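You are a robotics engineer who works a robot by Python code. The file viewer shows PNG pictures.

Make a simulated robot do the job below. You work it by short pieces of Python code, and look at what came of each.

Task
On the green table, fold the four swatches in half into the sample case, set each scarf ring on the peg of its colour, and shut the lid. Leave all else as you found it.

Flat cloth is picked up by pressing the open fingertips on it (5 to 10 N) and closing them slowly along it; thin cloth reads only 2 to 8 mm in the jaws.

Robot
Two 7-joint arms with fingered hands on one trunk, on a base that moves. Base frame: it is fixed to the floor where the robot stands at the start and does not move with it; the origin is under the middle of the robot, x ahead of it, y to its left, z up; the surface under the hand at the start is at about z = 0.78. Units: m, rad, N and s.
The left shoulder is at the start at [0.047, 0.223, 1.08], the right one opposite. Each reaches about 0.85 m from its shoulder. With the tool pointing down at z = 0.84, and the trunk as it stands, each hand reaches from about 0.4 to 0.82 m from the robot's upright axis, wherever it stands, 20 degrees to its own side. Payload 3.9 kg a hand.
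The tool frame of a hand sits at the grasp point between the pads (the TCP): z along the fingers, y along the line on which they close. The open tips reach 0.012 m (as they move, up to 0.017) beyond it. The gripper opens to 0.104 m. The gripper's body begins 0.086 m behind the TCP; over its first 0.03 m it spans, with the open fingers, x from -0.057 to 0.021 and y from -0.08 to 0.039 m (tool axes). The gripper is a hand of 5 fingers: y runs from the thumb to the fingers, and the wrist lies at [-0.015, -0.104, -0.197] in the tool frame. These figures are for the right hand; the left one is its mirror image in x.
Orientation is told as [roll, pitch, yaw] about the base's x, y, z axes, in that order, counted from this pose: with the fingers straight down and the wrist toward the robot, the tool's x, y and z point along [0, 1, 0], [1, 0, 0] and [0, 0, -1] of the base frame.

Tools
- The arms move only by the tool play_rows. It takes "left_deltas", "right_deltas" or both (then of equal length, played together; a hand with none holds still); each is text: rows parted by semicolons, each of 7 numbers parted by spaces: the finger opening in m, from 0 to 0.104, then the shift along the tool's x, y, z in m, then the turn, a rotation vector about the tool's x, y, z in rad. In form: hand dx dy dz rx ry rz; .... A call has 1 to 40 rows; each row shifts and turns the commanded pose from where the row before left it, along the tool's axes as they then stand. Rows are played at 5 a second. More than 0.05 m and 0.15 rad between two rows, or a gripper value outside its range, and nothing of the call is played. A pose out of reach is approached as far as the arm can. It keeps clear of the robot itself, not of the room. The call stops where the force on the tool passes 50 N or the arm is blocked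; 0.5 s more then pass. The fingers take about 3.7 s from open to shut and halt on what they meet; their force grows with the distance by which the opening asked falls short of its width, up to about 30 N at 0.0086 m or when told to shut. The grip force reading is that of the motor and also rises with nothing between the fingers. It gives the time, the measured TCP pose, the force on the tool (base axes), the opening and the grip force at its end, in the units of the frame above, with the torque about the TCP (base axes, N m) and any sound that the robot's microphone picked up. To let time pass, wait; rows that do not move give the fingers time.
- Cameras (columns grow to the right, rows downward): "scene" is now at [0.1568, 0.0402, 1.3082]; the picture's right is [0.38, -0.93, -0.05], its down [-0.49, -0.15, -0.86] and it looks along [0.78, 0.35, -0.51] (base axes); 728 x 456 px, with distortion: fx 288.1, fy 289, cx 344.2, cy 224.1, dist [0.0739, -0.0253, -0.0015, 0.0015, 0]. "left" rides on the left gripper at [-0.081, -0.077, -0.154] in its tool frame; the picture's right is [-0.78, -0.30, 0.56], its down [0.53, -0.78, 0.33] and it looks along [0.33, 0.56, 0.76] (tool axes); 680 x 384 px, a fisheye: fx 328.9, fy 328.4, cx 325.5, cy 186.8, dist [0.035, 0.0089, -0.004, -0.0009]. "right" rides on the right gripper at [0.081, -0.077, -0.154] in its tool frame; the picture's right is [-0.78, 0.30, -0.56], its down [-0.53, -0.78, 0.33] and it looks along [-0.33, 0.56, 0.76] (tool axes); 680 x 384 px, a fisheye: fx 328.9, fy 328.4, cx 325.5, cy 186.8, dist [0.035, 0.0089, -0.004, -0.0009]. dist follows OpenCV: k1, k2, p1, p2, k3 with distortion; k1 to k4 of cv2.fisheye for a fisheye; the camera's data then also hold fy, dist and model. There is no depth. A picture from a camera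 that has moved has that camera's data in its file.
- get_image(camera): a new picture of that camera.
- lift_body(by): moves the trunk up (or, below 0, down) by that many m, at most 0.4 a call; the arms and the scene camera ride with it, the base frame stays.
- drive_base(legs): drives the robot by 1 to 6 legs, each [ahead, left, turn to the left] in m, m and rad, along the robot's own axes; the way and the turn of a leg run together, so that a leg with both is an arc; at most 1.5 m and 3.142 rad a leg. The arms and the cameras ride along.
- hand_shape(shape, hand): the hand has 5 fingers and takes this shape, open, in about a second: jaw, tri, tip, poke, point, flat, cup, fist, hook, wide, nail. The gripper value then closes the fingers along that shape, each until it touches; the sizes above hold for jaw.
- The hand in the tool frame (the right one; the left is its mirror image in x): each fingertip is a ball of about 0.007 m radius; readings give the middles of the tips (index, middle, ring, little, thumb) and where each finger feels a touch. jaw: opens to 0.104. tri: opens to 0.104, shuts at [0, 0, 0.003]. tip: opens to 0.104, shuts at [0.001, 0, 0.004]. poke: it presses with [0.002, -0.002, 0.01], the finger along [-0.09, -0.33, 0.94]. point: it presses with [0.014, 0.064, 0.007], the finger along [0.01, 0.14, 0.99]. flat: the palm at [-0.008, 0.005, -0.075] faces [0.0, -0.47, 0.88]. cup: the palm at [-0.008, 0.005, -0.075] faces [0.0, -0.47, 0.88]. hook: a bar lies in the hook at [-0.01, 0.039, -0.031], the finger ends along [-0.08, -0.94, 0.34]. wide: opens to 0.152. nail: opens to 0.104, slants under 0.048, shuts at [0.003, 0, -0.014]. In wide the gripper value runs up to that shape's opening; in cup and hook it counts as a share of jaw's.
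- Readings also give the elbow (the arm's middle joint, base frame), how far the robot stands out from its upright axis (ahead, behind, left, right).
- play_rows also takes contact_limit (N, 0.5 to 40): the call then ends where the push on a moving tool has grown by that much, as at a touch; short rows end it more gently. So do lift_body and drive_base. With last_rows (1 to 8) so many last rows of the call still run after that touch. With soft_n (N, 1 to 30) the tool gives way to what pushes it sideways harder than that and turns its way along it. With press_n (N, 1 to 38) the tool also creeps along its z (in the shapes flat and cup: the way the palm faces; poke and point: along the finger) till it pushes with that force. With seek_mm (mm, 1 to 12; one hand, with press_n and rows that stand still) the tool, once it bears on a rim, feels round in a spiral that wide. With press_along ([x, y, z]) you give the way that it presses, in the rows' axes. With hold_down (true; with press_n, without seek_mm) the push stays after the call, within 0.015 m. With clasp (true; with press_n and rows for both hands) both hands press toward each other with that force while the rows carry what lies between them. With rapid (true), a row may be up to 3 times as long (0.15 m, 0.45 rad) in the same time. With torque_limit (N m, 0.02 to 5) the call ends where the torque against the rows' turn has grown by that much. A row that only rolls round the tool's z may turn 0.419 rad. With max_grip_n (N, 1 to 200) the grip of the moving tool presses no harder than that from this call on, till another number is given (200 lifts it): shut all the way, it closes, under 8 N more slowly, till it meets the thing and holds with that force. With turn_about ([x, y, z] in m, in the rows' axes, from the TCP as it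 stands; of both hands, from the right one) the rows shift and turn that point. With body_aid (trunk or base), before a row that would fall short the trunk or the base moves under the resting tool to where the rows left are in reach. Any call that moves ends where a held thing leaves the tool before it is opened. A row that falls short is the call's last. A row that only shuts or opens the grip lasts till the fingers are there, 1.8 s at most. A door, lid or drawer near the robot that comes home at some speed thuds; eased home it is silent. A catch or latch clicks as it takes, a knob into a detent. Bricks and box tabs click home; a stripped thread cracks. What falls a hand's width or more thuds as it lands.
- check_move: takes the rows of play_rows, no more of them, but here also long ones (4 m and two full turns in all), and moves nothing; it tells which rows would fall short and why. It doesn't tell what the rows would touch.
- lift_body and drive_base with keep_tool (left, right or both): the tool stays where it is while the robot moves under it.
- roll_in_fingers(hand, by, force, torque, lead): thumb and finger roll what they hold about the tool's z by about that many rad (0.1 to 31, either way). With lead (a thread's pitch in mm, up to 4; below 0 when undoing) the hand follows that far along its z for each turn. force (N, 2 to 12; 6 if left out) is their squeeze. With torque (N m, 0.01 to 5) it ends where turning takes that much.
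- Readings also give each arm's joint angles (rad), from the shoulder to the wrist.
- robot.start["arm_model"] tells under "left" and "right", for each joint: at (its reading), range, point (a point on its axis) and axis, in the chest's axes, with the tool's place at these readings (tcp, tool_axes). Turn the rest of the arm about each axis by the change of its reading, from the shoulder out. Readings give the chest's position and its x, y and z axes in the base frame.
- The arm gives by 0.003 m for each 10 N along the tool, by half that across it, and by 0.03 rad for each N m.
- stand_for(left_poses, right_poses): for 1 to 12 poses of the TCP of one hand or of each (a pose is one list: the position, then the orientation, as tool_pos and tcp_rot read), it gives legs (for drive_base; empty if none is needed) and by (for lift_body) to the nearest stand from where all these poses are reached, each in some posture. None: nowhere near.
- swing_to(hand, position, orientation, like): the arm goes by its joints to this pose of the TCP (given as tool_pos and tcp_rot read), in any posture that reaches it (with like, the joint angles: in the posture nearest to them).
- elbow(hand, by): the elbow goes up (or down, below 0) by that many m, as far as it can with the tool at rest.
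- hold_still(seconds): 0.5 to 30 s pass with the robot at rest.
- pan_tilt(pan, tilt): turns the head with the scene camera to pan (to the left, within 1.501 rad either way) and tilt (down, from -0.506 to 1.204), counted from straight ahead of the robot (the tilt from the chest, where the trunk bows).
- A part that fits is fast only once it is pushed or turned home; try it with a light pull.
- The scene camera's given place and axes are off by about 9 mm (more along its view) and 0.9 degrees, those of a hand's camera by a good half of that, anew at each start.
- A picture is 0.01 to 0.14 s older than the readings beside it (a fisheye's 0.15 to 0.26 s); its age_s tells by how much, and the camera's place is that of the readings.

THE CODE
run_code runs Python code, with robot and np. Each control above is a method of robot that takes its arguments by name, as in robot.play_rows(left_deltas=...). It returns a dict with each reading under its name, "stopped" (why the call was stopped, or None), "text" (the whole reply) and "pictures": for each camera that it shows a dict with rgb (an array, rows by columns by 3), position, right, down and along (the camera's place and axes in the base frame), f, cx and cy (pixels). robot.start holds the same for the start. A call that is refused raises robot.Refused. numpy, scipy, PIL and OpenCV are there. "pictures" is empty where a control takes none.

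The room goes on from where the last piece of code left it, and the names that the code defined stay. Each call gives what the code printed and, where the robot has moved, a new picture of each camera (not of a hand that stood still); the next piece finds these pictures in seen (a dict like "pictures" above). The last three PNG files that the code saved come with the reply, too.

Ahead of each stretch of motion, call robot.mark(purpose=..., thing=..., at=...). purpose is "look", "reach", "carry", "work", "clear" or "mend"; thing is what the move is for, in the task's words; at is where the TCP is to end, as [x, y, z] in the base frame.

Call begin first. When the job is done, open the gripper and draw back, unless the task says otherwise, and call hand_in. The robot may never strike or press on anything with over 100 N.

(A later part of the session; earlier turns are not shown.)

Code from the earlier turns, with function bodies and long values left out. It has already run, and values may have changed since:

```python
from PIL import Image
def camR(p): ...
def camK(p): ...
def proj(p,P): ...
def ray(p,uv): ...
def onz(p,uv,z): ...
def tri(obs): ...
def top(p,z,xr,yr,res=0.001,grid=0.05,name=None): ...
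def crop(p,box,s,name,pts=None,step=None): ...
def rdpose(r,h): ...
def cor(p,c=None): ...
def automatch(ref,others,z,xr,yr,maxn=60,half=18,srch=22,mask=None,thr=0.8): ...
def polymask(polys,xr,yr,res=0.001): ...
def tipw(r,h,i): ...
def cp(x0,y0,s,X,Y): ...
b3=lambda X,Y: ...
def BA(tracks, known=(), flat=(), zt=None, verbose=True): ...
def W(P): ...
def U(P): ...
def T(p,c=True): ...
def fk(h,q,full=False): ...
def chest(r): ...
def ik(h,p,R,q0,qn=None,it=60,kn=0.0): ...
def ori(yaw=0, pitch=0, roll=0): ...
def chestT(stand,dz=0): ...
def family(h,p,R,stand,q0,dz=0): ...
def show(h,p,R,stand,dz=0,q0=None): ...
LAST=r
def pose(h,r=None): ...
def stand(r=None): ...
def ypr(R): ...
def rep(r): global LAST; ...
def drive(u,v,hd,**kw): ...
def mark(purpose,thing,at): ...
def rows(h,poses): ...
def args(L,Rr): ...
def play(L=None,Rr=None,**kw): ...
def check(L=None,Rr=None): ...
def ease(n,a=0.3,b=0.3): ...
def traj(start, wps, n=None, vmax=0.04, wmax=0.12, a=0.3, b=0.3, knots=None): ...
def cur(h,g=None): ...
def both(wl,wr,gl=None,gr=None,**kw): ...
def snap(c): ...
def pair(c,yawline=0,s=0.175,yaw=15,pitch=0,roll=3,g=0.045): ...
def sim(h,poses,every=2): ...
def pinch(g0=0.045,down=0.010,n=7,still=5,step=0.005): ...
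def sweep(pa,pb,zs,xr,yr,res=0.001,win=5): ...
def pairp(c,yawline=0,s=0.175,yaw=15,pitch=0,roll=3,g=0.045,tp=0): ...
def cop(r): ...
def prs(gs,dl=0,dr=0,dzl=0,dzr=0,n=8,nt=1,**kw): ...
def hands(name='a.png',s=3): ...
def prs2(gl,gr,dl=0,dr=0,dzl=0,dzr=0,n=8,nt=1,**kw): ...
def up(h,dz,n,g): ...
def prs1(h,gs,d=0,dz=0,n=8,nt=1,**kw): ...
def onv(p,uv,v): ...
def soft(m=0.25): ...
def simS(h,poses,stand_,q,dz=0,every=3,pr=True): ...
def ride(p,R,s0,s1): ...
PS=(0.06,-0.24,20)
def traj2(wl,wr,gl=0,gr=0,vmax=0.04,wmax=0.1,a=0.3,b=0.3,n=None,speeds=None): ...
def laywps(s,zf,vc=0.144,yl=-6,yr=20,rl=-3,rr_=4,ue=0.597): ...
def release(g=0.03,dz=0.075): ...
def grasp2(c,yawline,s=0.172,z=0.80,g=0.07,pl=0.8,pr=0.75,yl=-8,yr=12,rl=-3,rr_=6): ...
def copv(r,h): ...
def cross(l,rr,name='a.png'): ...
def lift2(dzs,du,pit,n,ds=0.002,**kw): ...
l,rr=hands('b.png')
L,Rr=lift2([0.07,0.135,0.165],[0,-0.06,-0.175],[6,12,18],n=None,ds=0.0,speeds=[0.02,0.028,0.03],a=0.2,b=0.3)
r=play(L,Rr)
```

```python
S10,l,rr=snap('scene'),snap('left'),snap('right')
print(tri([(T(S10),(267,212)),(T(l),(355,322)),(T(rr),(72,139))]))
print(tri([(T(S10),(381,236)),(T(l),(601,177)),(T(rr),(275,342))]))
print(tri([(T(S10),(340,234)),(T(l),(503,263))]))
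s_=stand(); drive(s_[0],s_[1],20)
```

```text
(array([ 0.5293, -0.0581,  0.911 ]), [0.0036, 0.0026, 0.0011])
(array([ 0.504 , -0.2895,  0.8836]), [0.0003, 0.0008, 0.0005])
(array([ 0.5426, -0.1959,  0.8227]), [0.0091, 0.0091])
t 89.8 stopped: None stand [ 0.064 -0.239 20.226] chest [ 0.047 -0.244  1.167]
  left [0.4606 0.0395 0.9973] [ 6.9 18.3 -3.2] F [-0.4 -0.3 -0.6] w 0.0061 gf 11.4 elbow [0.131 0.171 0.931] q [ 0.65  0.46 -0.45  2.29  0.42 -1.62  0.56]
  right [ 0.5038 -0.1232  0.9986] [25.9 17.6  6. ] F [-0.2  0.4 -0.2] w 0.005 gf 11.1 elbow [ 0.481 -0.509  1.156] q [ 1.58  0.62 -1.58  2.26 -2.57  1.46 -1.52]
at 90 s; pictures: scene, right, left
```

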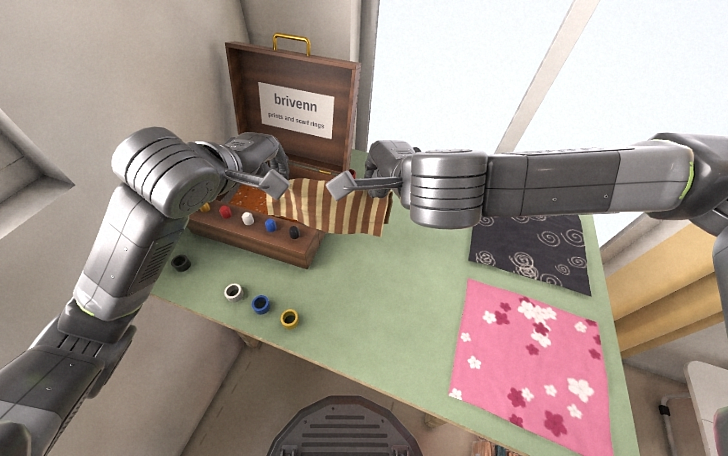

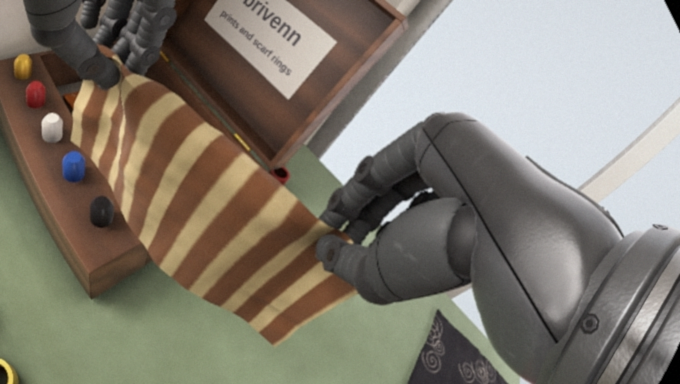

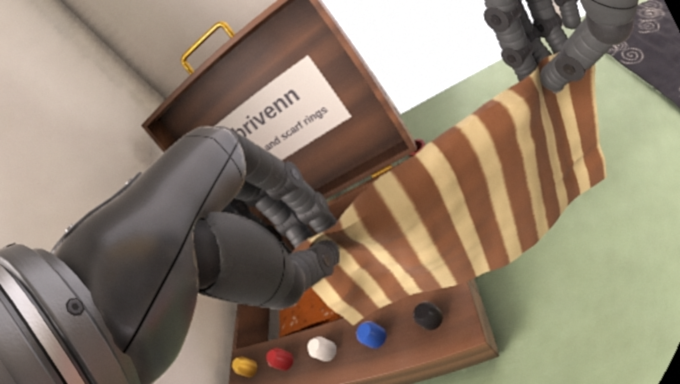

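```python
def spacing(): return float(np.linalg.norm(pose('left')[0]-pose('right')[0]))
def laywps(s,Lh,ze,vc=0.144,yl=-7,yr=15,rl=-3,rr_=5,ue=0.613,pe=5):
    K=[(0.41,0.886+Lh,18),(0.41,0.846+Lh,14),(0.46,0.815+Lh*0.95,11),(0.51,0.89,8),((0.51+ue)/2,max(0.852,ze+0.02),7),(ue-0.02,ze+0.008,pe+1),(ue,ze,pe)]
    return [((u,vc+s/2,z),ori(yl,p,rl),0) for u,z,p in K],[((u,vc-s/2,z),ori(yr,p,rr_),0) for u,z,p in K]
wl,wr=laywps(spacing(),0.112,0.822,vc=0.143); print(spacing())
L,Rr=traj2(wl[:4],wr[:4],speeds=[0.032,0.02,0.02,0.02],a=0.25,b=0.12); print(len(L))
sim('left',L,3); check(L,Rr)
```

```text
0.16834933917304223
18
   left 0 [0.459 0.045 0.997] elbow [0.125 0.174 0.932] [ 0.64  0.48 -0.43  2.28  0.45 -1.6   0.54] 0.0
   left 3 [0.438 0.122 0.998] elbow [0.062 0.216 0.948] [ 0.53  0.68 -0.18  2.21  0.78 -1.4   0.32] 0.0
   left 6 [0.414 0.211 0.998] elbow [0.011 0.244 0.974] [ 0.42  0.86  0.03  2.    1.16 -1.26 -0.04] 0.0
   left 9 [0.41  0.227 0.975] elbow [0.006 0.245 0.975] [ 0.4   0.87  0.03  1.94  1.2  -1.26 -0.12] 0.0
   left 12 [0.442 0.227 0.931] elbow [0.035 0.236 0.965] [ 0.49  0.79 -0.12  1.8   1.11 -1.25 -0.16] 0.0
   left 15 [0.494 0.227 0.899] elbow [0.088 0.222 0.963] [ 0.64  0.68 -0.26  1.59  1.02 -1.23 -0.21] 0.0
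   left 17 [0.51  0.227 0.89 ] elbow [0.104 0.217 0.964] [ 0.69  0.64 -0.3   1.51  0.99 -1.22 -0.23] 0.0001
every row is in reach
left fingertips at the last pose, as now bent (base frame): [[0.468, 0.314, 0.888], [0.466, 0.332, 0.888], [0.462, 0.347, 0.889], [0.46, 0.364, 0.901], [0.454, 0.319, 0.889]]
right fingertips at the last pose, as now bent (base frame): [[0.495, 0.165, 0.888], [0.503, 0.15, 0.886], [0.505, 0.131, 0.888], [0.512, 0.118, 0.899], [0.485, 0.154, 0.888]]
at 90 s; pictures: scene
```

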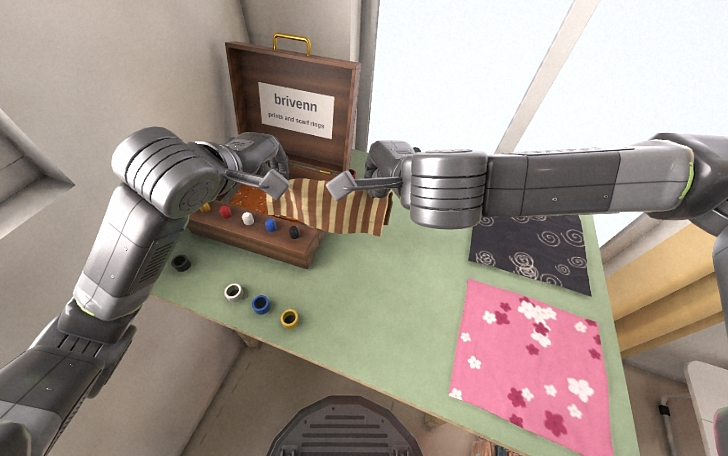

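```python
r=play(L,Rr)
```

```text
t 95.0 stopped: None stand [ 0.064 -0.239 20.226] chest [ 0.047 -0.242  1.167]
  left [0.5101 0.2271 0.8904] [-7.1  8.1 -2.8] F [-0.6 -0.3 -0.6] w 0.0063 gf 11.7 elbow [0.103 0.217 0.962] q [ 0.68  0.64 -0.29  1.53  0.98 -1.23 -0.22]
  right [0.5098 0.0592 0.8899] [14.9  8.2  5. ] F [-0.1 -0.1 -0.1] w 0.0051 gf 10.9 elbow [ 0.453 -0.301  1.113] q [ 1.46 -0.03 -1.69  1.45 -2.51  1.42 -1.41]
  * left joints allow a turn about the tool's z of : [1.571, -2.443]
  * right joints allow a turn about the tool's z of : [1.047, -1.222]
at 95 s; pictures: scene, right, left
```

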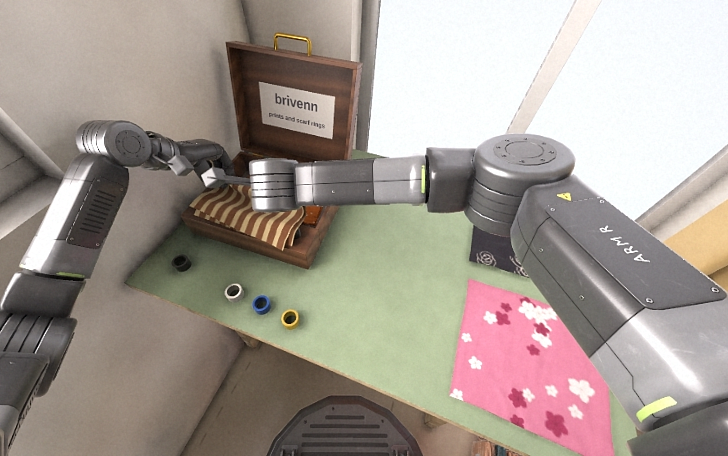

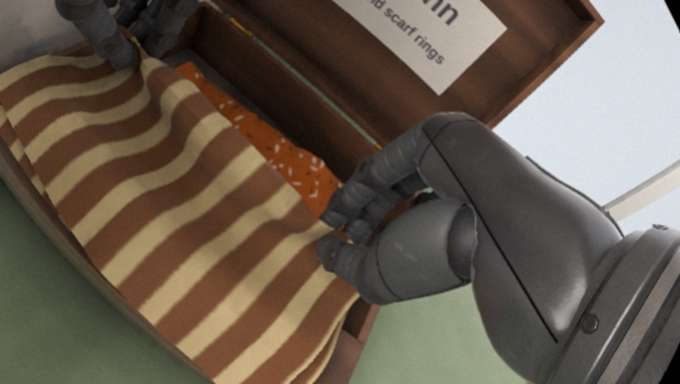

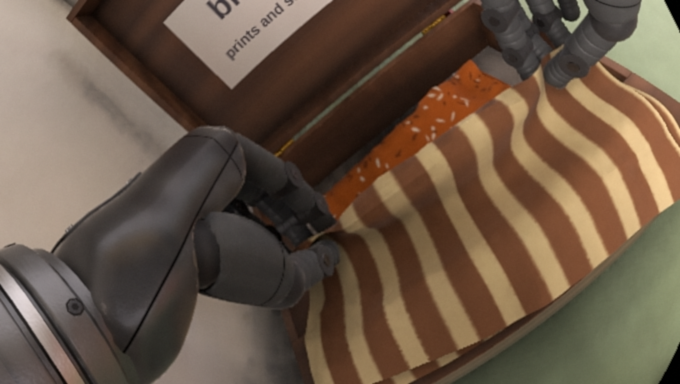

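```python
L,Rr=traj2(wl[4:],wr[4:],speeds=[0.018,0.015,0.012],a=0.15,b=0.3); print(len(L))
r=play(L,Rr)
l,rr=snap('left'),snap('right')
def casetop(l,rr,z,name='a.png'): Image.fromarray(np.hstack([np.clip(top(T(p),z,(0.44,0.70),(-0.03,0.32),res=0.0005).astype(float)*1.4,0,255).astype(np.uint8) for p in(l,rr)])).save(name)
casetop(l,rr,0.803)
```

```text
11
t 97.7 stopped: None stand [ 0.064 -0.239 20.226] chest [ 0.048 -0.242  1.167]
  left [0.6134 0.2268 0.8218] [-6.8  5.1 -3.1] F [-0.4 -0.4 -0.5] w 0.0063 gf 11.0 elbow [0.207 0.17  0.99 ] q [ 0.95  0.37 -0.42  0.89  0.91 -1.04 -0.46]
  right [0.6128 0.0585 0.8219] [15.   4.8  4.8] F [-0.4  0.2  0.2] w 0.0051 gf 11.2 elbow [ 0.442 -0.293  1.085] q [ 1.37 -0.06 -1.72  0.98 -2.44  1.06 -1.66]
  * left joints allow a turn about the tool's z of : [0.349, -1.745]
  * right joints allow a turn about the tool's z of : [0.524, -0.698]
at 98 s; pictures: scene, right, left, a.png
```

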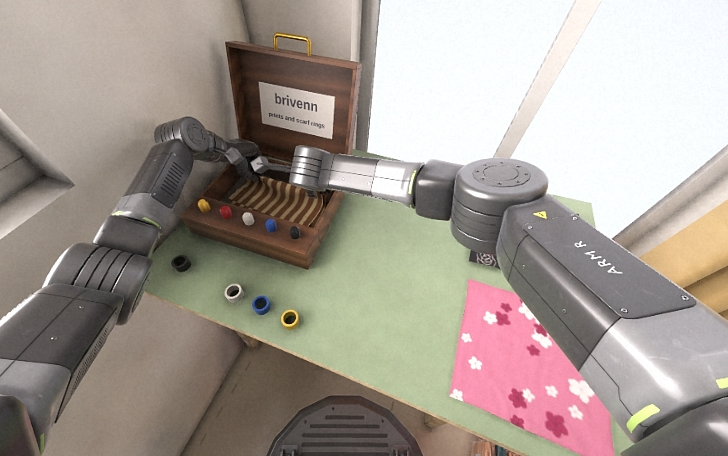

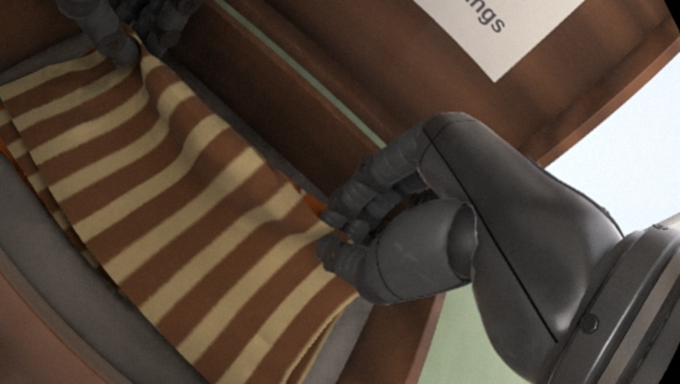

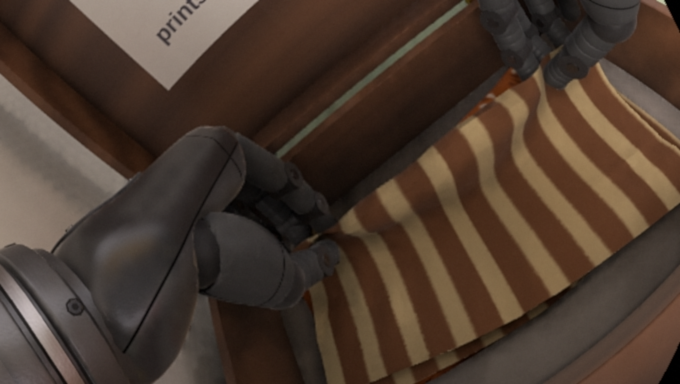

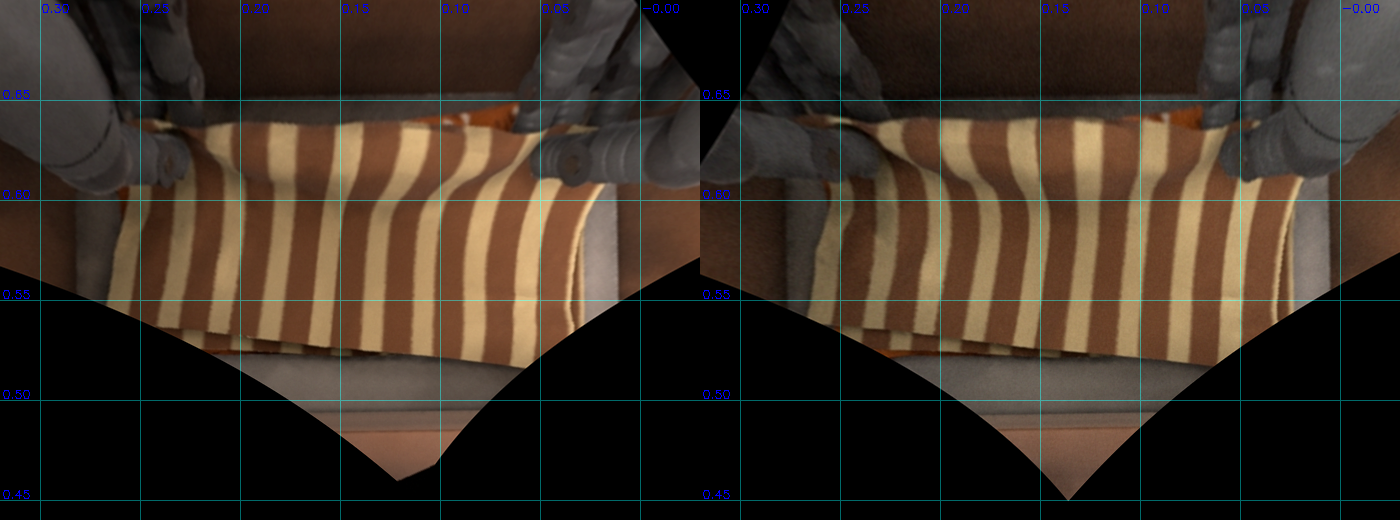

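```python
def release(g=0.024,dz=0.07):
    out=[]
    for h in('left','right'):
        p,R=pose(h); y=ypr(R)
        out.append([(p,R,g)]+traj((p,R,g),[(p+[0.0,0,0.028],R,g),(p+[-0.02,0,dz],ori(y[0],6,y[2]),g+0.02)],n=6,a=0.4,b=0.2))
    return out
mark('clear','striped swatch',(0.593,0.227,0.892))
r=play(*release())
LP2,RP2=l,rr=snap('left'),snap('right'); casetop(l,rr,0.803)
Z,Q=sweep(l,rr,np.arange(0.79,0.83,0.0005),(0.50,0.66),(0.03,0.27),win=5)
print(np.where(Q>0.7,Z,np.nan)[15::15,20::25].round(4))
```

```text
t 100.4 stopped: None stand [ 0.064 -0.239 20.226] chest [ 0.048 -0.242  1.167]
  left [0.5928 0.2276 0.8923] [-6.8  5.8 -3.2] F [-0.6  0.3  0. ] w 0.0414 gf 0.0 elbow [0.189 0.191 0.996] q [ 0.95  0.45 -0.4   1.13  0.91 -1.21 -0.32]
  right [0.5931 0.0579 0.8911] [14.9  5.9  4.8] F [-0.1 -0.1  0.2] w 0.0433 gf 0.1 elbow [ 0.456 -0.306  1.122] q [ 1.49 -0.01 -1.68  1.18 -2.4   1.21 -1.62]
  * left joints allow a turn about the tool's z of : [0.698, -2.094]
  * right joints allow a turn about the tool's z of : [0.873, -0.873]
[[0.807  0.804  0.8075 0.8075 0.8085 0.8085 0.809     nan 0.81  ]
 [0.8    0.797  0.8045 0.807  0.8095 0.8105 0.81   0.809  0.8075]
 [0.7995 0.794  0.7945 0.7975 0.8025 0.806  0.804  0.802  0.8005]
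 [0.802  0.7965 0.793  0.7925 0.7935 0.7955 0.795  0.796  0.797 ]
 [0.8025 0.796  0.7945 0.7935 0.7925 0.793  0.793  0.7945 0.7965]
 [0.8    0.796  0.796  0.795  0.794  0.795  0.7945 0.795  0.797 ]
 [0.7975 0.7975 0.796  0.7955 0.795  0.7965 0.7955 0.797  0.798 ]
 [0.7965 0.7965 0.797  0.7975 0.797  0.798  0.7975 0.7985 0.799 ]
 [   nan 0.794     nan 0.797  0.7995 0.7995 0.799  0.7995 0.7995]
 [   nan    nan 0.8095 0.7975 0.793  0.8105 0.8055 0.7995    nan]]
at 100 s; pictures: scene, right, left, a.png
```

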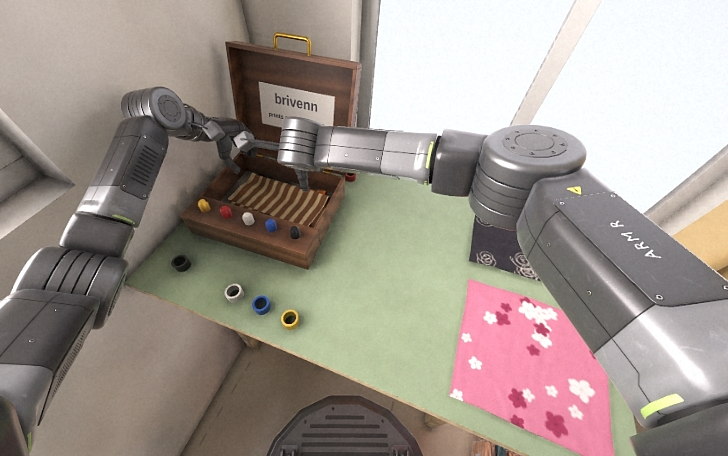

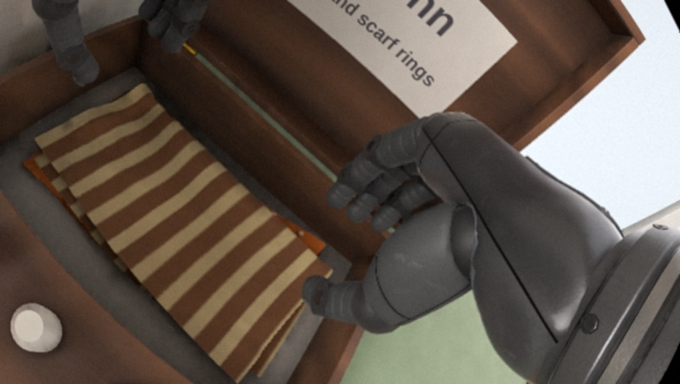

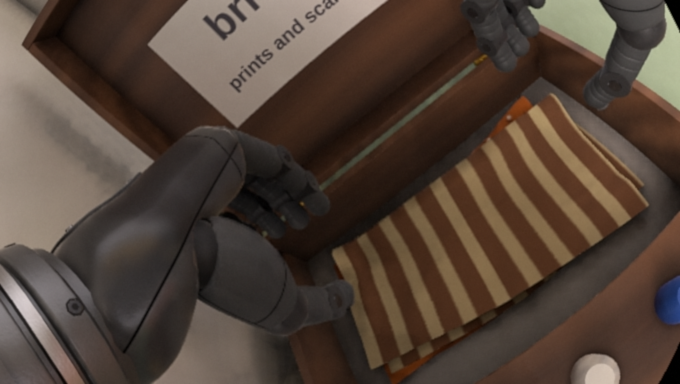

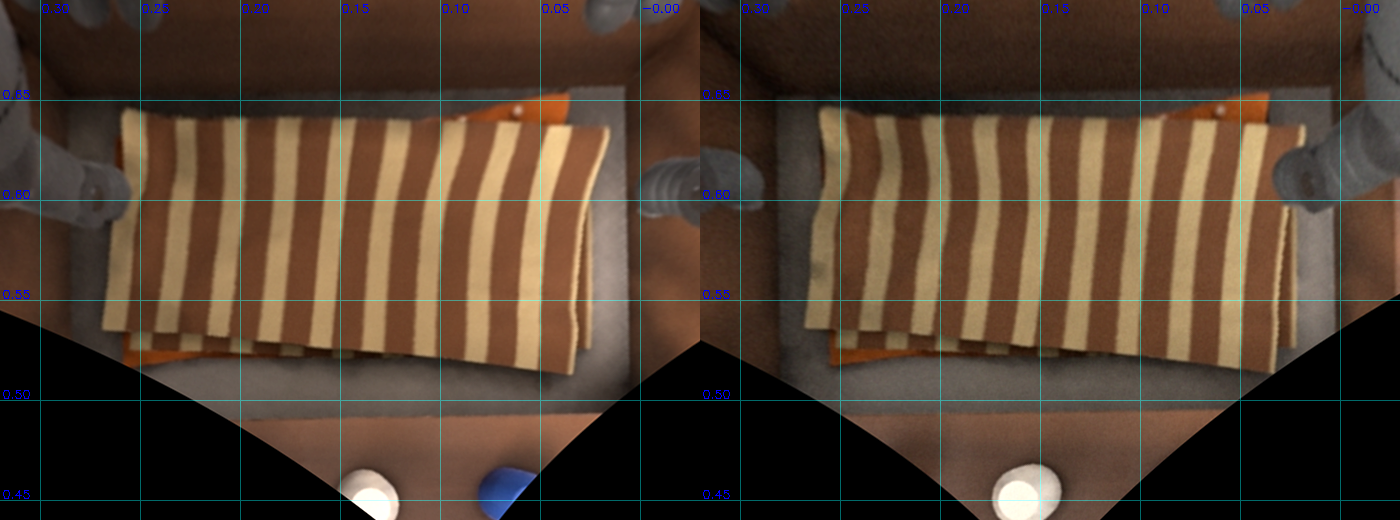

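```python
def cyc(c,yawline,SS,ua,pr=False):
    a,b=grasp2(c,yawline,z=0.792,yl=-10,yr=14,rl=-3,rr_=3); a0,b0=grasp2((ua,c[1]),yawline,s=0.18,z=0.915,pl=6,pr=6,yl=-10,yr=14,rl=-3,rr_=3)
    a2,b2=grasp2((min(c[0]+0.05,0.52),c[1]+0.04),yawline,z=0.995,pl=18,pr=18,yl=-10,yr=14,rl=-3,rr_=3)
    for h,g,g0,g2,w in(('left',a,a0,a2,wl),('right',b,b0,b2,wr)):
        q=np.array(LAST[h+'_joint angles']); pre=ride(g0[0],g0[1],SS,stand())
        E0,e0,Q0=simS(h,traj(cur(h),[(*pre,0)],n=10),stand(),q,pr=False)
        E1,e1,Q1=simS(h,traj(g0,[g],n=8),SS,Q0[-1],pr=False)
        E2,e2,Q2=simS(h,traj(g,[(g[0]+[0,0,0.1],g[1],0),g2],n=10),SS,Q1[-1],pr=False)
        post=ride(g2[0],g2[1],SS,PS)
        E3,e3,Q3=simS(h,traj((*post,0),w,n=20),PS,Q2[-1],pr=False)
        print(' ',h,'pre',pre[0].round(3),'pick q',Q1[-1].round(2),'elb',E1[-1].round(3),'post',post[0].round(3),'maxv',E3[:,1].max().round(3),'err',max(e0.max(),e1.max(),e2.max(),e3.max()).round(4),'q2min',min(Q1[:,1].min(),Q2[:,1].min()).round(2))
for SS in((0.06,-0.29,-11),(0.06,-0.27,-14),(0.06,-0.31,-10)):
    print('black',SS); cyc((0.697,-0.468),0,SS,0.60)
for SS in((0.02,-0.27,-22),(0.0,-0.29,-18),(0.04,-0.25,-27)):
    print('pink',SS); cyc((0.405,-0.465),-2.5,SS,0.43)
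```

```text
black (0.06, -0.29, -11)
  left pre [ 0.572 -0.034  0.915] pick q [ 0.88  0.   -0.69  1.03  0.15 -1.15  0.66] elb [ 0.373 -0.135  0.958] post [ 0.481 -0.048  0.995] maxv 0.305 err 0.0002 q2min 0.0
  right pre [ 0.665 -0.188  0.915] pick q [ 1.47  0.42 -1.94  0.98 -1.71  0.47 -2.75] elb [ 0.317 -0.684  1.115] post [ 0.57  -0.195  0.995] maxv -0.261 err 0.0331 q2min 0.42
black (0.06, -0.27, -14)
  left pre [ 0.571 -0.025  0.915] pick q [ 0.88  0.02 -0.67  1.04  0.13 -1.17  0.7 ] elb [ 0.381 -0.126  0.957] post [ 0.482 -0.042  0.995] maxv 0.306 err 0.0002 q2min 0.02
  right pre [ 0.673 -0.173  0.915] pick q [ 1.49  0.38 -1.98  0.95 -1.7   0.44 -2.75] elb [ 0.303 -0.667  1.119] post [ 0.578 -0.185  0.995] maxv -0.262 err 0.0511 q2min 0.38
black (0.06, -0.31, -10)
  left pre [ 0.565 -0.026  0.915] pick q [ 0.87  0.03 -0.68  1.07  0.17 -1.16  0.64] elb [ 0.369 -0.14   0.954] post [ 0.474 -0.038  0.995] maxv 0.304 err 0.0002 q2min 0.03
  right pre [ 0.656 -0.181  0.915] pick q [ 1.52  0.36 -2.08  0.99 -1.57  0.41 -2.75] elb [ 0.333 -0.685  1.126] post [ 0.56  -0.187  0.995] maxv -0.261 err 0.0137 q2min 0.36
pink (0.02, -0.27, -22)
  left pre [ 0.441 -0.039  0.915] pick q [ 1.14  0.46 -1.7   2.04  0.39 -1.59  1.84] elb [ 0.422 -0.053  1.026] post [0.432 0.002 0.995] maxv 0.307 err 0.0002 q2min 0.46
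  right pre [ 0.556 -0.177  0.915] pick q [ 1.39  0.81 -1.88  1.89 -2.4   0.66 -2.21] elb [ 0.091 -0.78   1.106] post [ 0.542 -0.13   0.995] maxv -0.263 err 0.0001 q2min 0.81
pink (0.0, -0.29, -18)
  left pre [ 0.458 -0.037  0.915] pick q [ 0.96  0.47 -1.47  2.    0.3  -1.57  1.58] elb [ 0.36  -0.032  0.984] post [0.452 0.004 0.995] maxv 0.306 err 0.0002 q2min 0.47
  right pre [ 0.563 -0.183  0.915] pick q [ 1.38  0.82 -1.87  1.9  -2.45  0.69 -2.13] elb [ 0.104 -0.794  1.105] post [ 0.552 -0.136  0.995] maxv -0.263 err 0.0002 q2min 0.82
pink (0.04, -0.25, -27)
  left pre [ 0.424 -0.035  0.915] pick q [ 1.3   0.42 -1.89  2.07  0.48 -1.61  2.09] elb [ 0.474 -0.089  1.064] post [0.411 0.006 0.995] maxv 0.305 err 0.0002 q2min 0.42
  right pre [ 0.55  -0.163  0.915] pick q [ 1.41  0.78 -1.89  1.86 -2.33  0.61 -2.33] elb [ 0.077 -0.76   1.108] post [ 0.531 -0.117  0.995] maxv -0.263 err 0.0001 q2min 0.78
at 100 s; pictures: none, as the robot has not moved
```

```python
def cyc2(c,yawline,SS,ua,yl,yr,qs,st0,starts):
    kw=dict(yl=yl,yr=yr,rl=-3,rr_=3)
    a,b=grasp2(c,yawline,z=0.792,**kw); a0,b0=grasp2((ua,c[1]),yawline,s=0.18,z=0.915,pl=6,pr=6,**kw)
    a2,b2=grasp2((min(c[0]+0.03,0.52),c[1]+0.04),yawline,z=0.995,pl=18,pr=18,**kw); out=[]
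    for h,g,g0,g2,w,q,s0 in(('left',a,a0,a2,wl,qs[0],starts[0]),('right',b,b0,b2,wr,qs[1],starts[1])):
        pre=ride(g0[0],g0[1],SS,st0)
        E0,e0,Q0=simS(h,traj(s0,[(*pre,0)],n=10),st0,q,pr=False)
        E1,e1,Q1=simS(h,traj(g0,[g],n=8),SS,Q0[-1],pr=False)
        E2,e2,Q2=simS(h,traj(g,[(g[0]+[0,0,0.1],g[1],0),g2],n=10),SS,Q1[-1],pr=False)
        post=ride(g2[0],g2[1],SS,PS)
        E3,e3,Q3=simS(h,traj((*post,0),list(w)+[s0],n=26),PS,Q2[-1],pr=False); out.append(Q3[-1])
        print(' ',h,'pre',pre[0].round(3),'pick q',Q1[-1].round(2),'elb',E1[-1].round(3),'minz',min(E0[:,2].min(),E1[:,2].min(),E2[:,2].min()).round(3),'maxv',E3[:,1].max().round(3),'err',max(e0.max(),e1.max(),e2.max(),e3.max()).round(4),'q2min',min(Q0[:,1].min(),Q1[:,1].min(),Q2[:,1].min()).round(2))
    return out
F=family('left',*pose('left'),stand(),LAST['left_joint angles']); F.sort(key=lambda f:f[1][1])
starts=[cur('left'),cur('right')]
for q,e in [f for f in F if f[1][2]<1.0][::2]:
    print('elbow now',e.round(3),q.round(2))
    qs=cyc2((0.697,-0.468),0,(0.06,-0.30,-11),0.60,-17,6,[q,np.array(LAST['right_joint angles'])],stand(),starts)
    qs=cyc2((0.405,-0.465),-2.5,(0.01,-0.28,-20),0.43,-14,10,qs,PS,starts)
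```

```text
elbow now [0.278 0.052 0.993] [ 1.01 -0.11  0.61  1.13  0.05 -1.5  -0.89]
  left pre [ 0.566 -0.026  0.915] pick q [ 0.75 -0.29 -0.02  1.07 -0.21 -1.13  0.07] elb [ 0.322 -0.22   0.94 ] minz 0.89 maxv 0.154 err 0.0094 q2min -0.4
  right pre [ 0.66  -0.18   0.915] pick q [ 1.38  0.36 -1.76  0.91 -1.81  0.59 -2.71] elb [ 0.321 -0.676  1.089] minz 1.089 maxv -0.263 err 0.0002 q2min 0.01
  left pre [ 0.446 -0.04   0.915] pick q [ 0.05 -0.23 -0.4   2.03 -0.41 -1.47  0.33] elb [ 0.099 -0.16   0.848] minz 0.848 maxv 0.162 err 0.0187 q2min -0.4
  right pre [ 0.555 -0.183  0.915] pick q [ 1.43  0.79 -1.94  1.91 -2.5   0.7  -2.01] elb [ 0.105 -0.785  1.115] minz 1.115 maxv -0.263 err 0.0002 q2min -0.01
elbow now [0.255 0.084 0.975] [ 0.94  0.02  0.37  1.13  0.27 -1.47 -0.73]
  left pre [ 0.566 -0.026  0.915] pick q [ 0.75 -0.29 -0.02  1.07 -0.21 -1.13  0.07] elb [ 0.322 -0.22   0.94 ] minz 0.89 maxv 0.154 err 0.0094 q2min -0.4
  right pre [ 0.66  -0.18   0.915] pick q [ 1.38  0.36 -1.76  0.91 -1.81  0.59 -2.71] elb [ 0.321 -0.676  1.089] minz 1.089 maxv -0.263 err 0.0002 q2min 0.01
  left pre [ 0.446 -0.04   0.915] pick q [ 0.05 -0.23 -0.4   2.03 -0.41 -1.47  0.33] elb [ 0.099 -0.16   0.848] minz 0.848 maxv 0.162 err 0.0187 q2min -0.4
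  right pre [ 0.555 -0.183  0.915] pick q [ 1.43  0.79 -1.94  1.91 -2.5   0.7  -2.01] elb [ 0.105 -0.785  1.115] minz 1.115 maxv -0.263 err 0.0002 q2min -0.01
elbow now [0.231 0.121 0.97 ] [ 0.9   0.16  0.12  1.13  0.5  -1.41 -0.58]
  left pre [ 0.566 -0.026  0.915] pick q [ 0.76 -0.22 -0.16  1.07 -0.11 -1.14  0.16] elb [ 0.331 -0.199  0.937] minz 0.883 maxv 0.154 err 0.0094 q2min -0.27
  right pre [ 0.66  -0.18   0.915] pick q [ 1.38  0.36 -1.76  0.91 -1.81  0.59 -2.71] elb [ 0.321 -0.676  1.089] minz 1.089 maxv -0.263 err 0.0002 q2min 0.01
  left pre [ 0.446 -0.04   0.915] pick q [ 0.05 -0.23 -0.4   2.03 -0.41 -1.47  0.33] elb [ 0.099 -0.16   0.848] minz 0.848 maxv 0.162 err 0.0187 q2min -0.4
  right pre [ 0.555 -0.183  0.915] pick q [ 1.43  0.79 -1.94  1.91 -2.5   0.7  -2.01] elb [ 0.105 -0.785  1.115] minz 1.115 maxv -0.263 err 0.0002 q2min -0.01
elbow now [0.209 0.158 0.977] [ 0.9   0.31 -0.13  1.13  0.71 -1.32 -0.44]
  left pre [ 0.566 -0.026  0.915] pick q [ 0.8  -0.07 -0.42  1.07  0.08 -1.14  0.34] elb [ 0.352 -0.161  0.941] minz 0.883 maxv 0.154 err 0.0094 q2min -0.23
  right pre [ 0.66  -0.18   0.915] pick q [ 1.38  0.36 -1.76  0.91 -1.81  0.59 -2.71] elb [ 0.321 -0.676  1.089] minz 1.089 maxv -0.263 err 0.0002 q2min 0.01
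  left pre [ 0.446 -0.04   0.915] pick q [ 0.05 -0.23 -0.4   2.03 -0.41 -1.47  0.33] elb [ 0.099 -0.16   0.848] minz 0.848 maxv 0.162 err 0.0187 q2min -0.4
  right pre [ 0.555 -0.183  0.915] pick q [ 1.43  0.79 -1.94  1.91 -2.5   0.7  -2.01] elb [ 0.105 -0.785  1.115] minz 1.115 maxv -0.263 err 0.0002 q2min -0.01
elbow now [0.191 0.193 0.995] [ 0.94  0.45 -0.4   1.13  0.92 -1.2  -0.33]
  left pre [ 0.566 -0.026  0.915] pick q [ 0.87  0.05 -0.67  1.07  0.26 -1.12  0.51] elb [ 0.374 -0.129  0.956] minz 0.935 maxv 0.296 err 0.0002 q2min 0.05
  right pre [ 0.66  -0.18   0.915] pick q [ 1.38  0.36 -1.76  0.91 -1.81  0.59 -2.71] elb [ 0.321 -0.676  1.089] minz 1.089 maxv -0.263 err 0.0002 q2min 0.01
  left pre [ 0.446 -0.04   0.915] pick q [ 0.92  0.49 -1.44  2.03  0.27 -1.56  1.53] elb [ 0.372 -0.027  0.976] minz 0.965 maxv 0.306 err 0.0001 q2min 0.47
  right pre [ 0.555 -0.183  0.915] pick q [ 1.43  0.79 -1.94  1.91 -2.5   0.7  -2.01] elb [ 0.105 -0.785  1.115] minz 1.115 maxv -0.263 err 0.0002 q2min -0.01
at 100 s; pictures: none, as the robot has not moved
```

```python
import inspect
def cyc2(c,yawline,SS,ua,yl,yr,qs,st0,starts,pp=16):
    kw=dict(yl=yl,yr=yr,rl=-3,rr_=3)
    a,b=grasp2(c,yawline,z=0.792,**kw); a0,b0=grasp2((ua,c[1]),yawline,s=0.18,z=0.91,pl=pp,pr=6,**kw)
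    a2,b2=grasp2((min(c[0]+0.03,0.52),c[1]+0.04),yawline,z=0.995,pl=18,pr=18,**kw); out=[]
    for h,g,g0,g2,w,q,s0 in(('left',a,a0,a2,wl,qs[0],starts[0]),('right',b,b0,b2,wr,qs[1],starts[1]))[:1]:
        pre=ride(g0[0],g0[1],SS,st0)
        E0,e0,Q0=simS(h,traj(s0,[(*pre,0)],n=10),st0,q,pr=False)
        E1,e1,Q1=simS(h,traj(g0,[g],n=8),SS,Q0[-1],pr=False)
        E2,e2,Q2=simS(h,traj(g,[(g[0]+[0,0,0.1],g[1],0),g2],n=10),SS,Q1[-1],pr=False)
        post=ride(g2[0],g2[1],SS,PS)
        E3,e3,Q3=simS(h,traj((*post,0),list(w)+[s0],n=26),PS,Q2[-1],pr=False); out.append(Q3[-1])
        print(' ',h,'pre q',Q0[-1].round(2),'pick elb',E1[-1].round(3),'top q',Q2[-1].round(2),'maxv',E3[:,1].max().round(3),'err',np.round([e0.max(),e1.max(),e2.max(),e3.max()],4))
    return out+[qs[1]]
for q,e in [f for f in F if f[1][2]<1.0][-4:]:
    print('elbow now',e.round(3),q.round(2))
    qs=cyc2((0.697,-0.468),0,(0.06,-0.30,-11),0.60,-17,6,[q,None],stand(),starts)
    qs=cyc2((0.405,-0.465),-2.5,(0.01,-0.28,-20),0.43,-14,10,qs,PS,starts)
```

```text
elbow now [0.22  0.139 0.972] [ 0.9   0.24 -0.01  1.13  0.61 -1.37 -0.51]
  left pre q [ 0.47 -0.18 -0.36  1.84 -0.2  -1.4   0.24] pick elb [ 0.337 -0.187  0.937] top q [ 0.46 -0.23 -0.39  2.24 -0.26 -1.76  0.16] maxv 0.154 err [0.0001 0.0001 0.0001 0.0094]
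  left pre q [ 0.18 -0.18 -0.5   2.25 -0.47 -1.56  0.33] pick elb [ 0.113 -0.146  0.845] top q [ 0.31 -0.4  -0.33  2.4  -0.53 -1.75 -0.02] maxv 0.162 err [0.0002 0.     0.0127 0.0187]
elbow now [0.209 0.158 0.977] [ 0.9   0.31 -0.13  1.13  0.71 -1.32 -0.44]
  left pre q [ 0.52 -0.06 -0.46  1.84 -0.13 -1.42  0.38] pick elb [ 0.348 -0.168  0.939] top q [ 0.46 -0.23 -0.39  2.24 -0.26 -1.76  0.16] maxv 0.154 err [0.0001 0.0001 0.0001 0.0094]
  left pre q [ 0.18 -0.18 -0.5   2.25 -0.47 -1.56  0.33] pick elb [ 0.113 -0.146  0.845] top q [ 0.31 -0.4  -0.33  2.4  -0.53 -1.75 -0.02] maxv 0.162 err [0.0002 0.     0.0127 0.0187]
elbow now [0.199 0.176 0.985] [ 0.92  0.38 -0.26  1.13  0.82 -1.26 -0.38]
  left pre q [ 0.58  0.04 -0.56  1.84 -0.06 -1.43  0.51] pick elb [ 0.359 -0.151  0.944] top q [ 0.93  0.41 -0.92  2.24  0.26 -1.76  1.01] maxv 0.296 err [0.0001 0.0002 0.0001 0.0002]
  left pre q [ 0.52  0.26 -0.84  2.25 -0.17 -1.76  0.89] pick elb [ 0.246 -0.054  0.869] top q [ 0.31 -0.4  -0.33  2.4  -0.53 -1.75 -0.02] maxv 0.162 err [0.0001 0.     0.0127 0.0187]
elbow now [0.191 0.193 0.995] [ 0.94  0.45 -0.4   1.13  0.92 -1.2  -0.33]
  left pre q [ 0.65  0.14 -0.66  1.84  0.01 -1.43  0.63] pick elb [ 0.37  -0.135  0.952] top q [ 0.93  0.41 -0.92  2.24  0.26 -1.76  1.01] maxv 0.296 err [0.0001 0.0002 0.0001 0.0002]
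  left pre q [ 0.52  0.26 -0.84  2.25 -0.17 -1.76  0.89] pick elb [ 0.246 -0.054  0.869] top q [ 0.31 -0.4  -0.33  2.4  -0.53 -1.75 -0.02] maxv 0.162 err [0.0001 0.     0.0127 0.0187]
at 100 s; pictures: none, as the robot has not moved
```

```python
def cyc2(c,yawline,SS,ua,yl,yr,qs,st0,starts,pp=14,ut=0.55,zt=0.94,pt=20):
    kw=dict(yl=yl,yr=yr,rl=-3,rr_=3)
    a,b=grasp2(c,yawline,z=0.792,**kw); a0,b0=grasp2((ua,c[1]),yawline,s=0.18,z=0.90,pl=pp,pr=6,**kw)
    a2,b2=grasp2((ut,c[1]),yawline,z=zt,pl=pt,pr=pt,**kw); out=[]
    for h,g,g0,g2,w,q,s0,dv in(('left',a,a0,a2,wl,qs[0],starts[0],0),('right',b,b0,b2,wr,qs[1],starts[1],-0.17)):
        pre=ride(g0[0],g0[1],SS,st0)
        E0,e0,Q0=simS(h,traj(s0,[(*pre,0)],n=10),st0,q,pr=False)
        E1,e1,Q1=simS(h,traj(g0,[g],n=8),SS,Q0[-1],pr=False)
        E2,e2,Q2=simS(h,traj(g,[(g[0]+[0,0,0.1],g[1],0),g2],n=10),SS,Q1[-1],pr=False)
        post=ride(g2[0],g2[1],SS,PS)
        mid=(np.array([0.46,0.02+dv,0.992]),ori(ypr(w[0][1])[0]+8,24,ypr(w[0][1])[2]),0)
        E3,e3,Q3=simS(h,traj((*post,0),[mid]+list(w)+[s0],n=30),PS,Q2[-1],pr=False); out.append(Q3[-1])
        print(' ',h,'post',post[0].round(3),'pick elb',E1[-1].round(3),'top q',Q2[-1].round(2),'maxv',E3[:,1].max().round(3),'q6',abs(Q3[:,5]).max().round(2),'q5',abs(Q3[:,4]).max().round(2),'err',np.round([e0.max(),e1.max(),e2.max(),e3.max()],4))
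    return out
for q,e in [f for f in F if f[1][2]<1.0][-3:]:
    print('elbow now',e.round(3),q.round(2))
    qs=cyc2((0.697,-0.468),0,(0.06,-0.30,-11),0.60,-17,6,[q,np.array(LAST['right_joint angles'])],stand(),starts,ut=0.57)
    qs=cyc2((0.405,-0.465),-2.5,(0.01,-0.28,-20),0.43,-14,10,qs,PS,starts,ut=0.46)
```

```text
elbow now [0.209 0.158 0.977] [ 0.9   0.31 -0.13  1.13  0.71 -1.32 -0.44]
  left post [ 0.539 -0.048  0.94 ] pick elb [ 0.348 -0.168  0.939] top q [ 0.5  -0.05 -0.53  1.99 -0.18 -1.48  0.43] maxv 0.198 q6 1.56 q5 1.05 err [0.0001 0.0002 0.0001 0.0002]
  right post [ 0.628 -0.195  0.94 ] pick elb [ 0.322 -0.676  1.091] top q [ 1.53  0.93 -1.71  1.97 -2.61  0.76 -1.9 ] maxv -0.243 q6 1.47 q5 2.61 err [0.0001 0.0001 0.0001 0.0333]
  left post [ 0.471 -0.024  0.94 ] pick elb [ 0.168 -0.1    0.844] top q [ 0.22 -0.31 -0.39  2.22 -0.5  -1.48  0.17] maxv 0.153 q6 1.76 q5 0.89 err [0.0002 0.0002 0.0017 0.0002]
  right post [ 0.576 -0.161  0.94 ] pick elb [ 0.138 -0.77   1.171] top q [ 1.59  0.89 -1.8   2.05 -2.61  0.69 -1.92] maxv -0.243 q6 1.47 q5 2.61 err [0.0002 0.0002 0.0001 0.0324]
elbow now [0.199 0.176 0.985] [ 0.92  0.38 -0.26  1.13  0.82 -1.26 -0.38]
  left post [ 0.539 -0.048  0.94 ] pick elb [ 0.359 -0.15   0.944] top q [ 0.57  0.06 -0.63  1.99 -0.11 -1.5   0.57] maxv 0.231 q6 1.52 q5 1.16 err [0.0001 0.0002 0.0001 0.0002]
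  right post [ 0.628 -0.195  0.94 ] pick elb [ 0.322 -0.676  1.091] top q [ 1.53  0.93 -1.71  1.97 -2.61  0.76 -1.9 ] maxv -0.243 q6 1.47 q5 2.61 err [0.0001 0.0001 0.0001 0.0333]
  left post [ 0.471 -0.024  0.94 ] pick elb [ 0.209 -0.073  0.853] top q [ 0.22 -0.31 -0.39  2.22 -0.5  -1.48  0.17] maxv 0.153 q6 1.76 q5 0.89 err [0.0002 0.0002 0.0017 0.0002]
  right post [ 0.576 -0.161  0.94 ] pick elb [ 0.138 -0.77   1.171] top q [ 1.59  0.89 -1.8   2.05 -2.61  0.69 -1.92] maxv -0.243 q6 1.47 q5 2.61 err [0.0002 0.0002 0.0001 0.0324]
elbow now [0.191 0.193 0.995] [ 0.94  0.45 -0.4   1.13  0.92 -1.2  -0.33]
  left post [ 0.539 -0.048  0.94 ] pick elb [ 0.37  -0.134  0.952] top q [ 0.65  0.16 -0.73  1.99 -0.04 -1.51  0.7 ] maxv 0.263 q6 1.51 q5 1.27 err [0.0001 0.0002 0.0001 0.0002]
  right post [ 0.628 -0.195  0.94 ] pick elb [ 0.322 -0.676  1.091] top q [ 1.53  0.93 -1.71  1.97 -2.61  0.76 -1.9 ] maxv -0.243 q6 1.47 q5 2.61 err [0.0001 0.0001 0.0001 0.0333]
  left post [ 0.471 -0.024  0.94 ] pick elb [ 0.249 -0.052  0.87 ] top q [ 0.22 -0.31 -0.39  2.22 -0.5  -1.48  0.17] maxv 0.153 q6 1.76 q5 0.89 err [0.0001 0.0002 0.0017 0.0002]
  right post [ 0.576 -0.161  0.94 ] pick elb [ 0.138 -0.77   1.171] top q [ 1.59  0.89 -1.8   2.05 -2.61  0.69 -1.92] maxv -0.243 q6 1.47 q5 2.61 err [0.0002 0.0002 0.0001 0.0324]
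at 100 s; pictures: none, as the robot has not moved
```

```python
SB=(0.06,-0.30,-11); cb=(0.697,-0.468); kwb=dict(yl=-17,yr=6,rl=-3,rr_=4)
mark('reach','black swatch',(0.697,-0.382,0.80))
rep(robot.elbow(hand='left',by=-0.017))
a0,b0=grasp2((0.60,cb[1]),0,s=0.18,z=0.905,pl=14,pr=6,**kwb)
L,Rr=traj2([(*ride(a0[0],a0[1],SB,stand()),0.07)],[(*ride(b0[0],b0[1],SB,stand()),0.07)],0.06,0.06,vmax=0.045)
for x in L: print(x[0].round(3),ypr(x[1]))
check(L,Rr)
```

```text
t 101.1 stopped: None stand [ 0.064 -0.239 20.226] chest [ 0.048 -0.242  1.167]
  left [0.5931 0.2268 0.8926] [-6.8  5.9 -3.4] F [-1.   0.2 -0.4] w 0.0418 gf 0.2 elbow [0.201 0.169 0.982] q [ 0.92  0.36 -0.22  1.13  0.78 -1.29 -0.4 ]
  right [0.5931 0.058  0.892 ] [14.9  5.9  4.8] F [-0.1 -0.2  0.2] w 0.0435 gf 0.0 elbow [ 0.456 -0.306  1.123] q [ 1.49 -0.01 -1.68  1.18 -2.4   1.21 -1.62]
[0.592 0.22  0.893] [-6.2  6.1 -3.3]
[0.59  0.198 0.894] [-4.4  6.8 -3.2]
[0.586 0.163 0.896] [-1.3  8.  -3. ]
[0.582 0.124 0.898] [ 2.   9.3 -2.9]
[0.577 0.084 0.9  ] [ 5.3 10.6 -2.8]
[0.573 0.043 0.902] [ 8.7 11.9 -2.8]
[0.569 0.005 0.904] [11.7 13.  -2.9]
[ 0.567 -0.018  0.905] [13.6 13.8 -3. ]
[ 0.566 -0.026  0.905] [14.2 14.  -3. ]
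every row is in reach
left fingertips at the last pose, as now bent (base frame): [[0.589, 0.09, 0.907], [0.582, 0.105, 0.906], [0.576, 0.12, 0.909], [0.568, 0.133, 0.92], [0.535, 0.071, 0.893]]
right fingertips at the last pose, as now bent (base frame): [[0.697, -0.024, 0.903], [0.71, -0.035, 0.902], [0.723, -0.046, 0.905], [0.735, -0.056, 0.916], [0.664, -0.071, 0.897]]
at 101 s; pictures: scene
```

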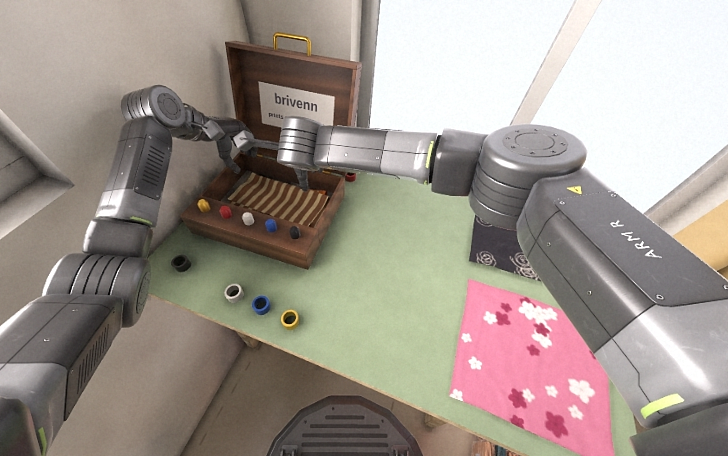

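```python
ml=(np.array([0.565,0.09,0.90]),ori(3,11,-3),0.07); mr=(np.array([0.585,-0.085,0.90]),ori(26,6,4),0.07)
L,Rr=traj2([ml,(*ride(a0[0],a0[1],SB,stand()),0.07)],[mr,(*ride(b0[0],b0[1],SB,stand()),0.07)],0.05,0.05,vmax=0.042)
print([x[0].round(3).tolist() for x in Rr])
play(L,Rr)
drive(*SB)
```

```text
[[0.59, 0.05, 0.892], [0.584, 0.025, 0.894], [0.58, -0.013, 0.896], [0.582, -0.055, 0.898], [0.587, -0.094, 0.9], [0.605, -0.13, 0.902], [0.633, -0.159, 0.904], [0.653, -0.175, 0.905], [0.66, -0.18, 0.905]]
t 104.1 stopped: None stand [ 0.064 -0.239 20.226] chest [ 0.048 -0.245  1.167]
  left [ 0.5666 -0.0253  0.9028] [13.8 13.9 -2.6] F [-0.6 -0.1 -0.1] w 0.0716 gf 0.0 elbow [0.188 0.096 0.919] q [ 0.71  0.18 -0.72  1.81  0.08 -1.44  0.69]
  right [ 0.6605 -0.179   0.9035] [37.4  6.3  4.4] F [-0.4 -0.2  0.4] w 0.0676 gf 0.0 elbow [ 0.468 -0.554  1.152] q [ 1.57  0.77 -1.76  1.66 -2.15  0.74 -2.23]
  * left joints allow a turn about the tool's z of : [3.665, -1.222]
  * right joints allow a turn about the tool's z of : [2.793, -0.349]
t 106.4 stopped: None stand [  0.059  -0.3   -11.688] chest [ 0.042 -0.297  1.167]
  left [ 0.5987 -0.3835  0.903 ] [-18.1  13.9  -2.6] F [-0.7  0.9 -0.7] w 0.0716 gf 0.0 elbow [ 0.341 -0.08   0.919] q [ 0.71  0.18 -0.72  1.82  0.08 -1.44  0.69]
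  right [ 0.5973 -0.5639  0.9033] [5.6 6.3 4.4] F [-0.4 -0.1  0.2] w 0.0676 gf 0.0 elbow [ 0.236 -0.78   1.152] q [ 1.57  0.77 -1.76  1.67 -2.15  0.74 -2.23]
at 106 s; pictures: scene, right, left
```

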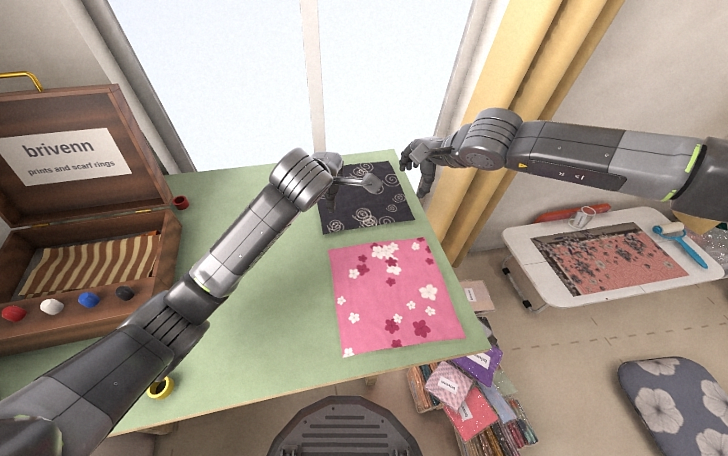

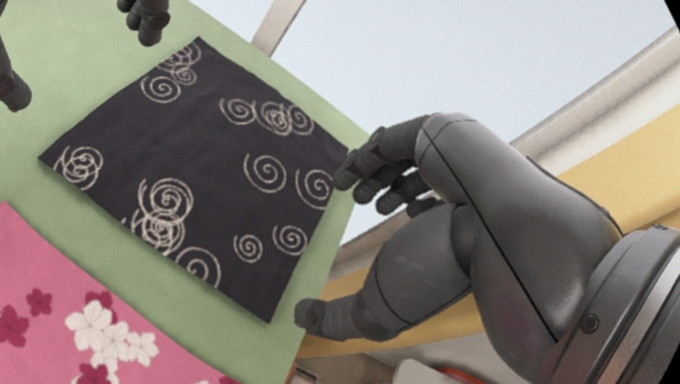

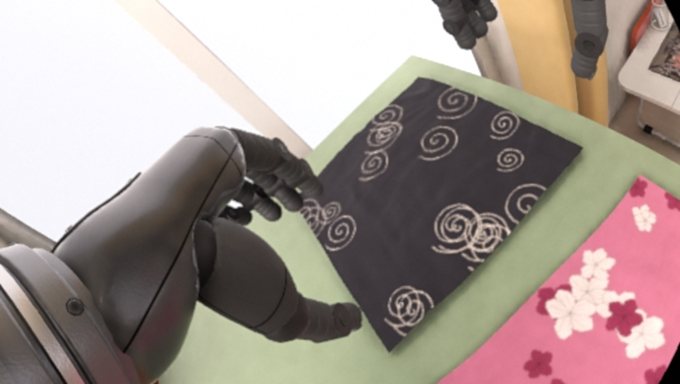

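```python
S11,L5,R5=snap('scene'),snap('left'),snap('right')
Image.fromarray(np.hstack([top(T(p),0.787,(0.54,0.86),(-0.63,-0.31),res=0.0007) for p in(S11,L5,R5)])).save('a.png')
for n,a_,b_ in(('nl',(390,352),(38,158)),('nr',(583,148),(270,324))): print(n,tri([(T(L5),a_),(T(R5),b_)]))
print('fr',onz(T(L5),(417,76),0.787),'fl',onz(T(R5),(199,36),0.787))
top(T(S11),0.787,(0.25,0.56),(-0.63,-0.31),res=0.0007,name='b.png')
```

```text
nl (array([ 0.573 , -0.3493,  0.7878]), [0.0011, 0.0011])
nr (array([ 0.5746, -0.5899,  0.783 ]), [0.0009, 0.0009])
fr [[ 0.8142 -0.5883  0.787 ]] fl [[ 0.8175 -0.3488  0.787 ]]
at 106 s; pictures: a.png, b.png
```

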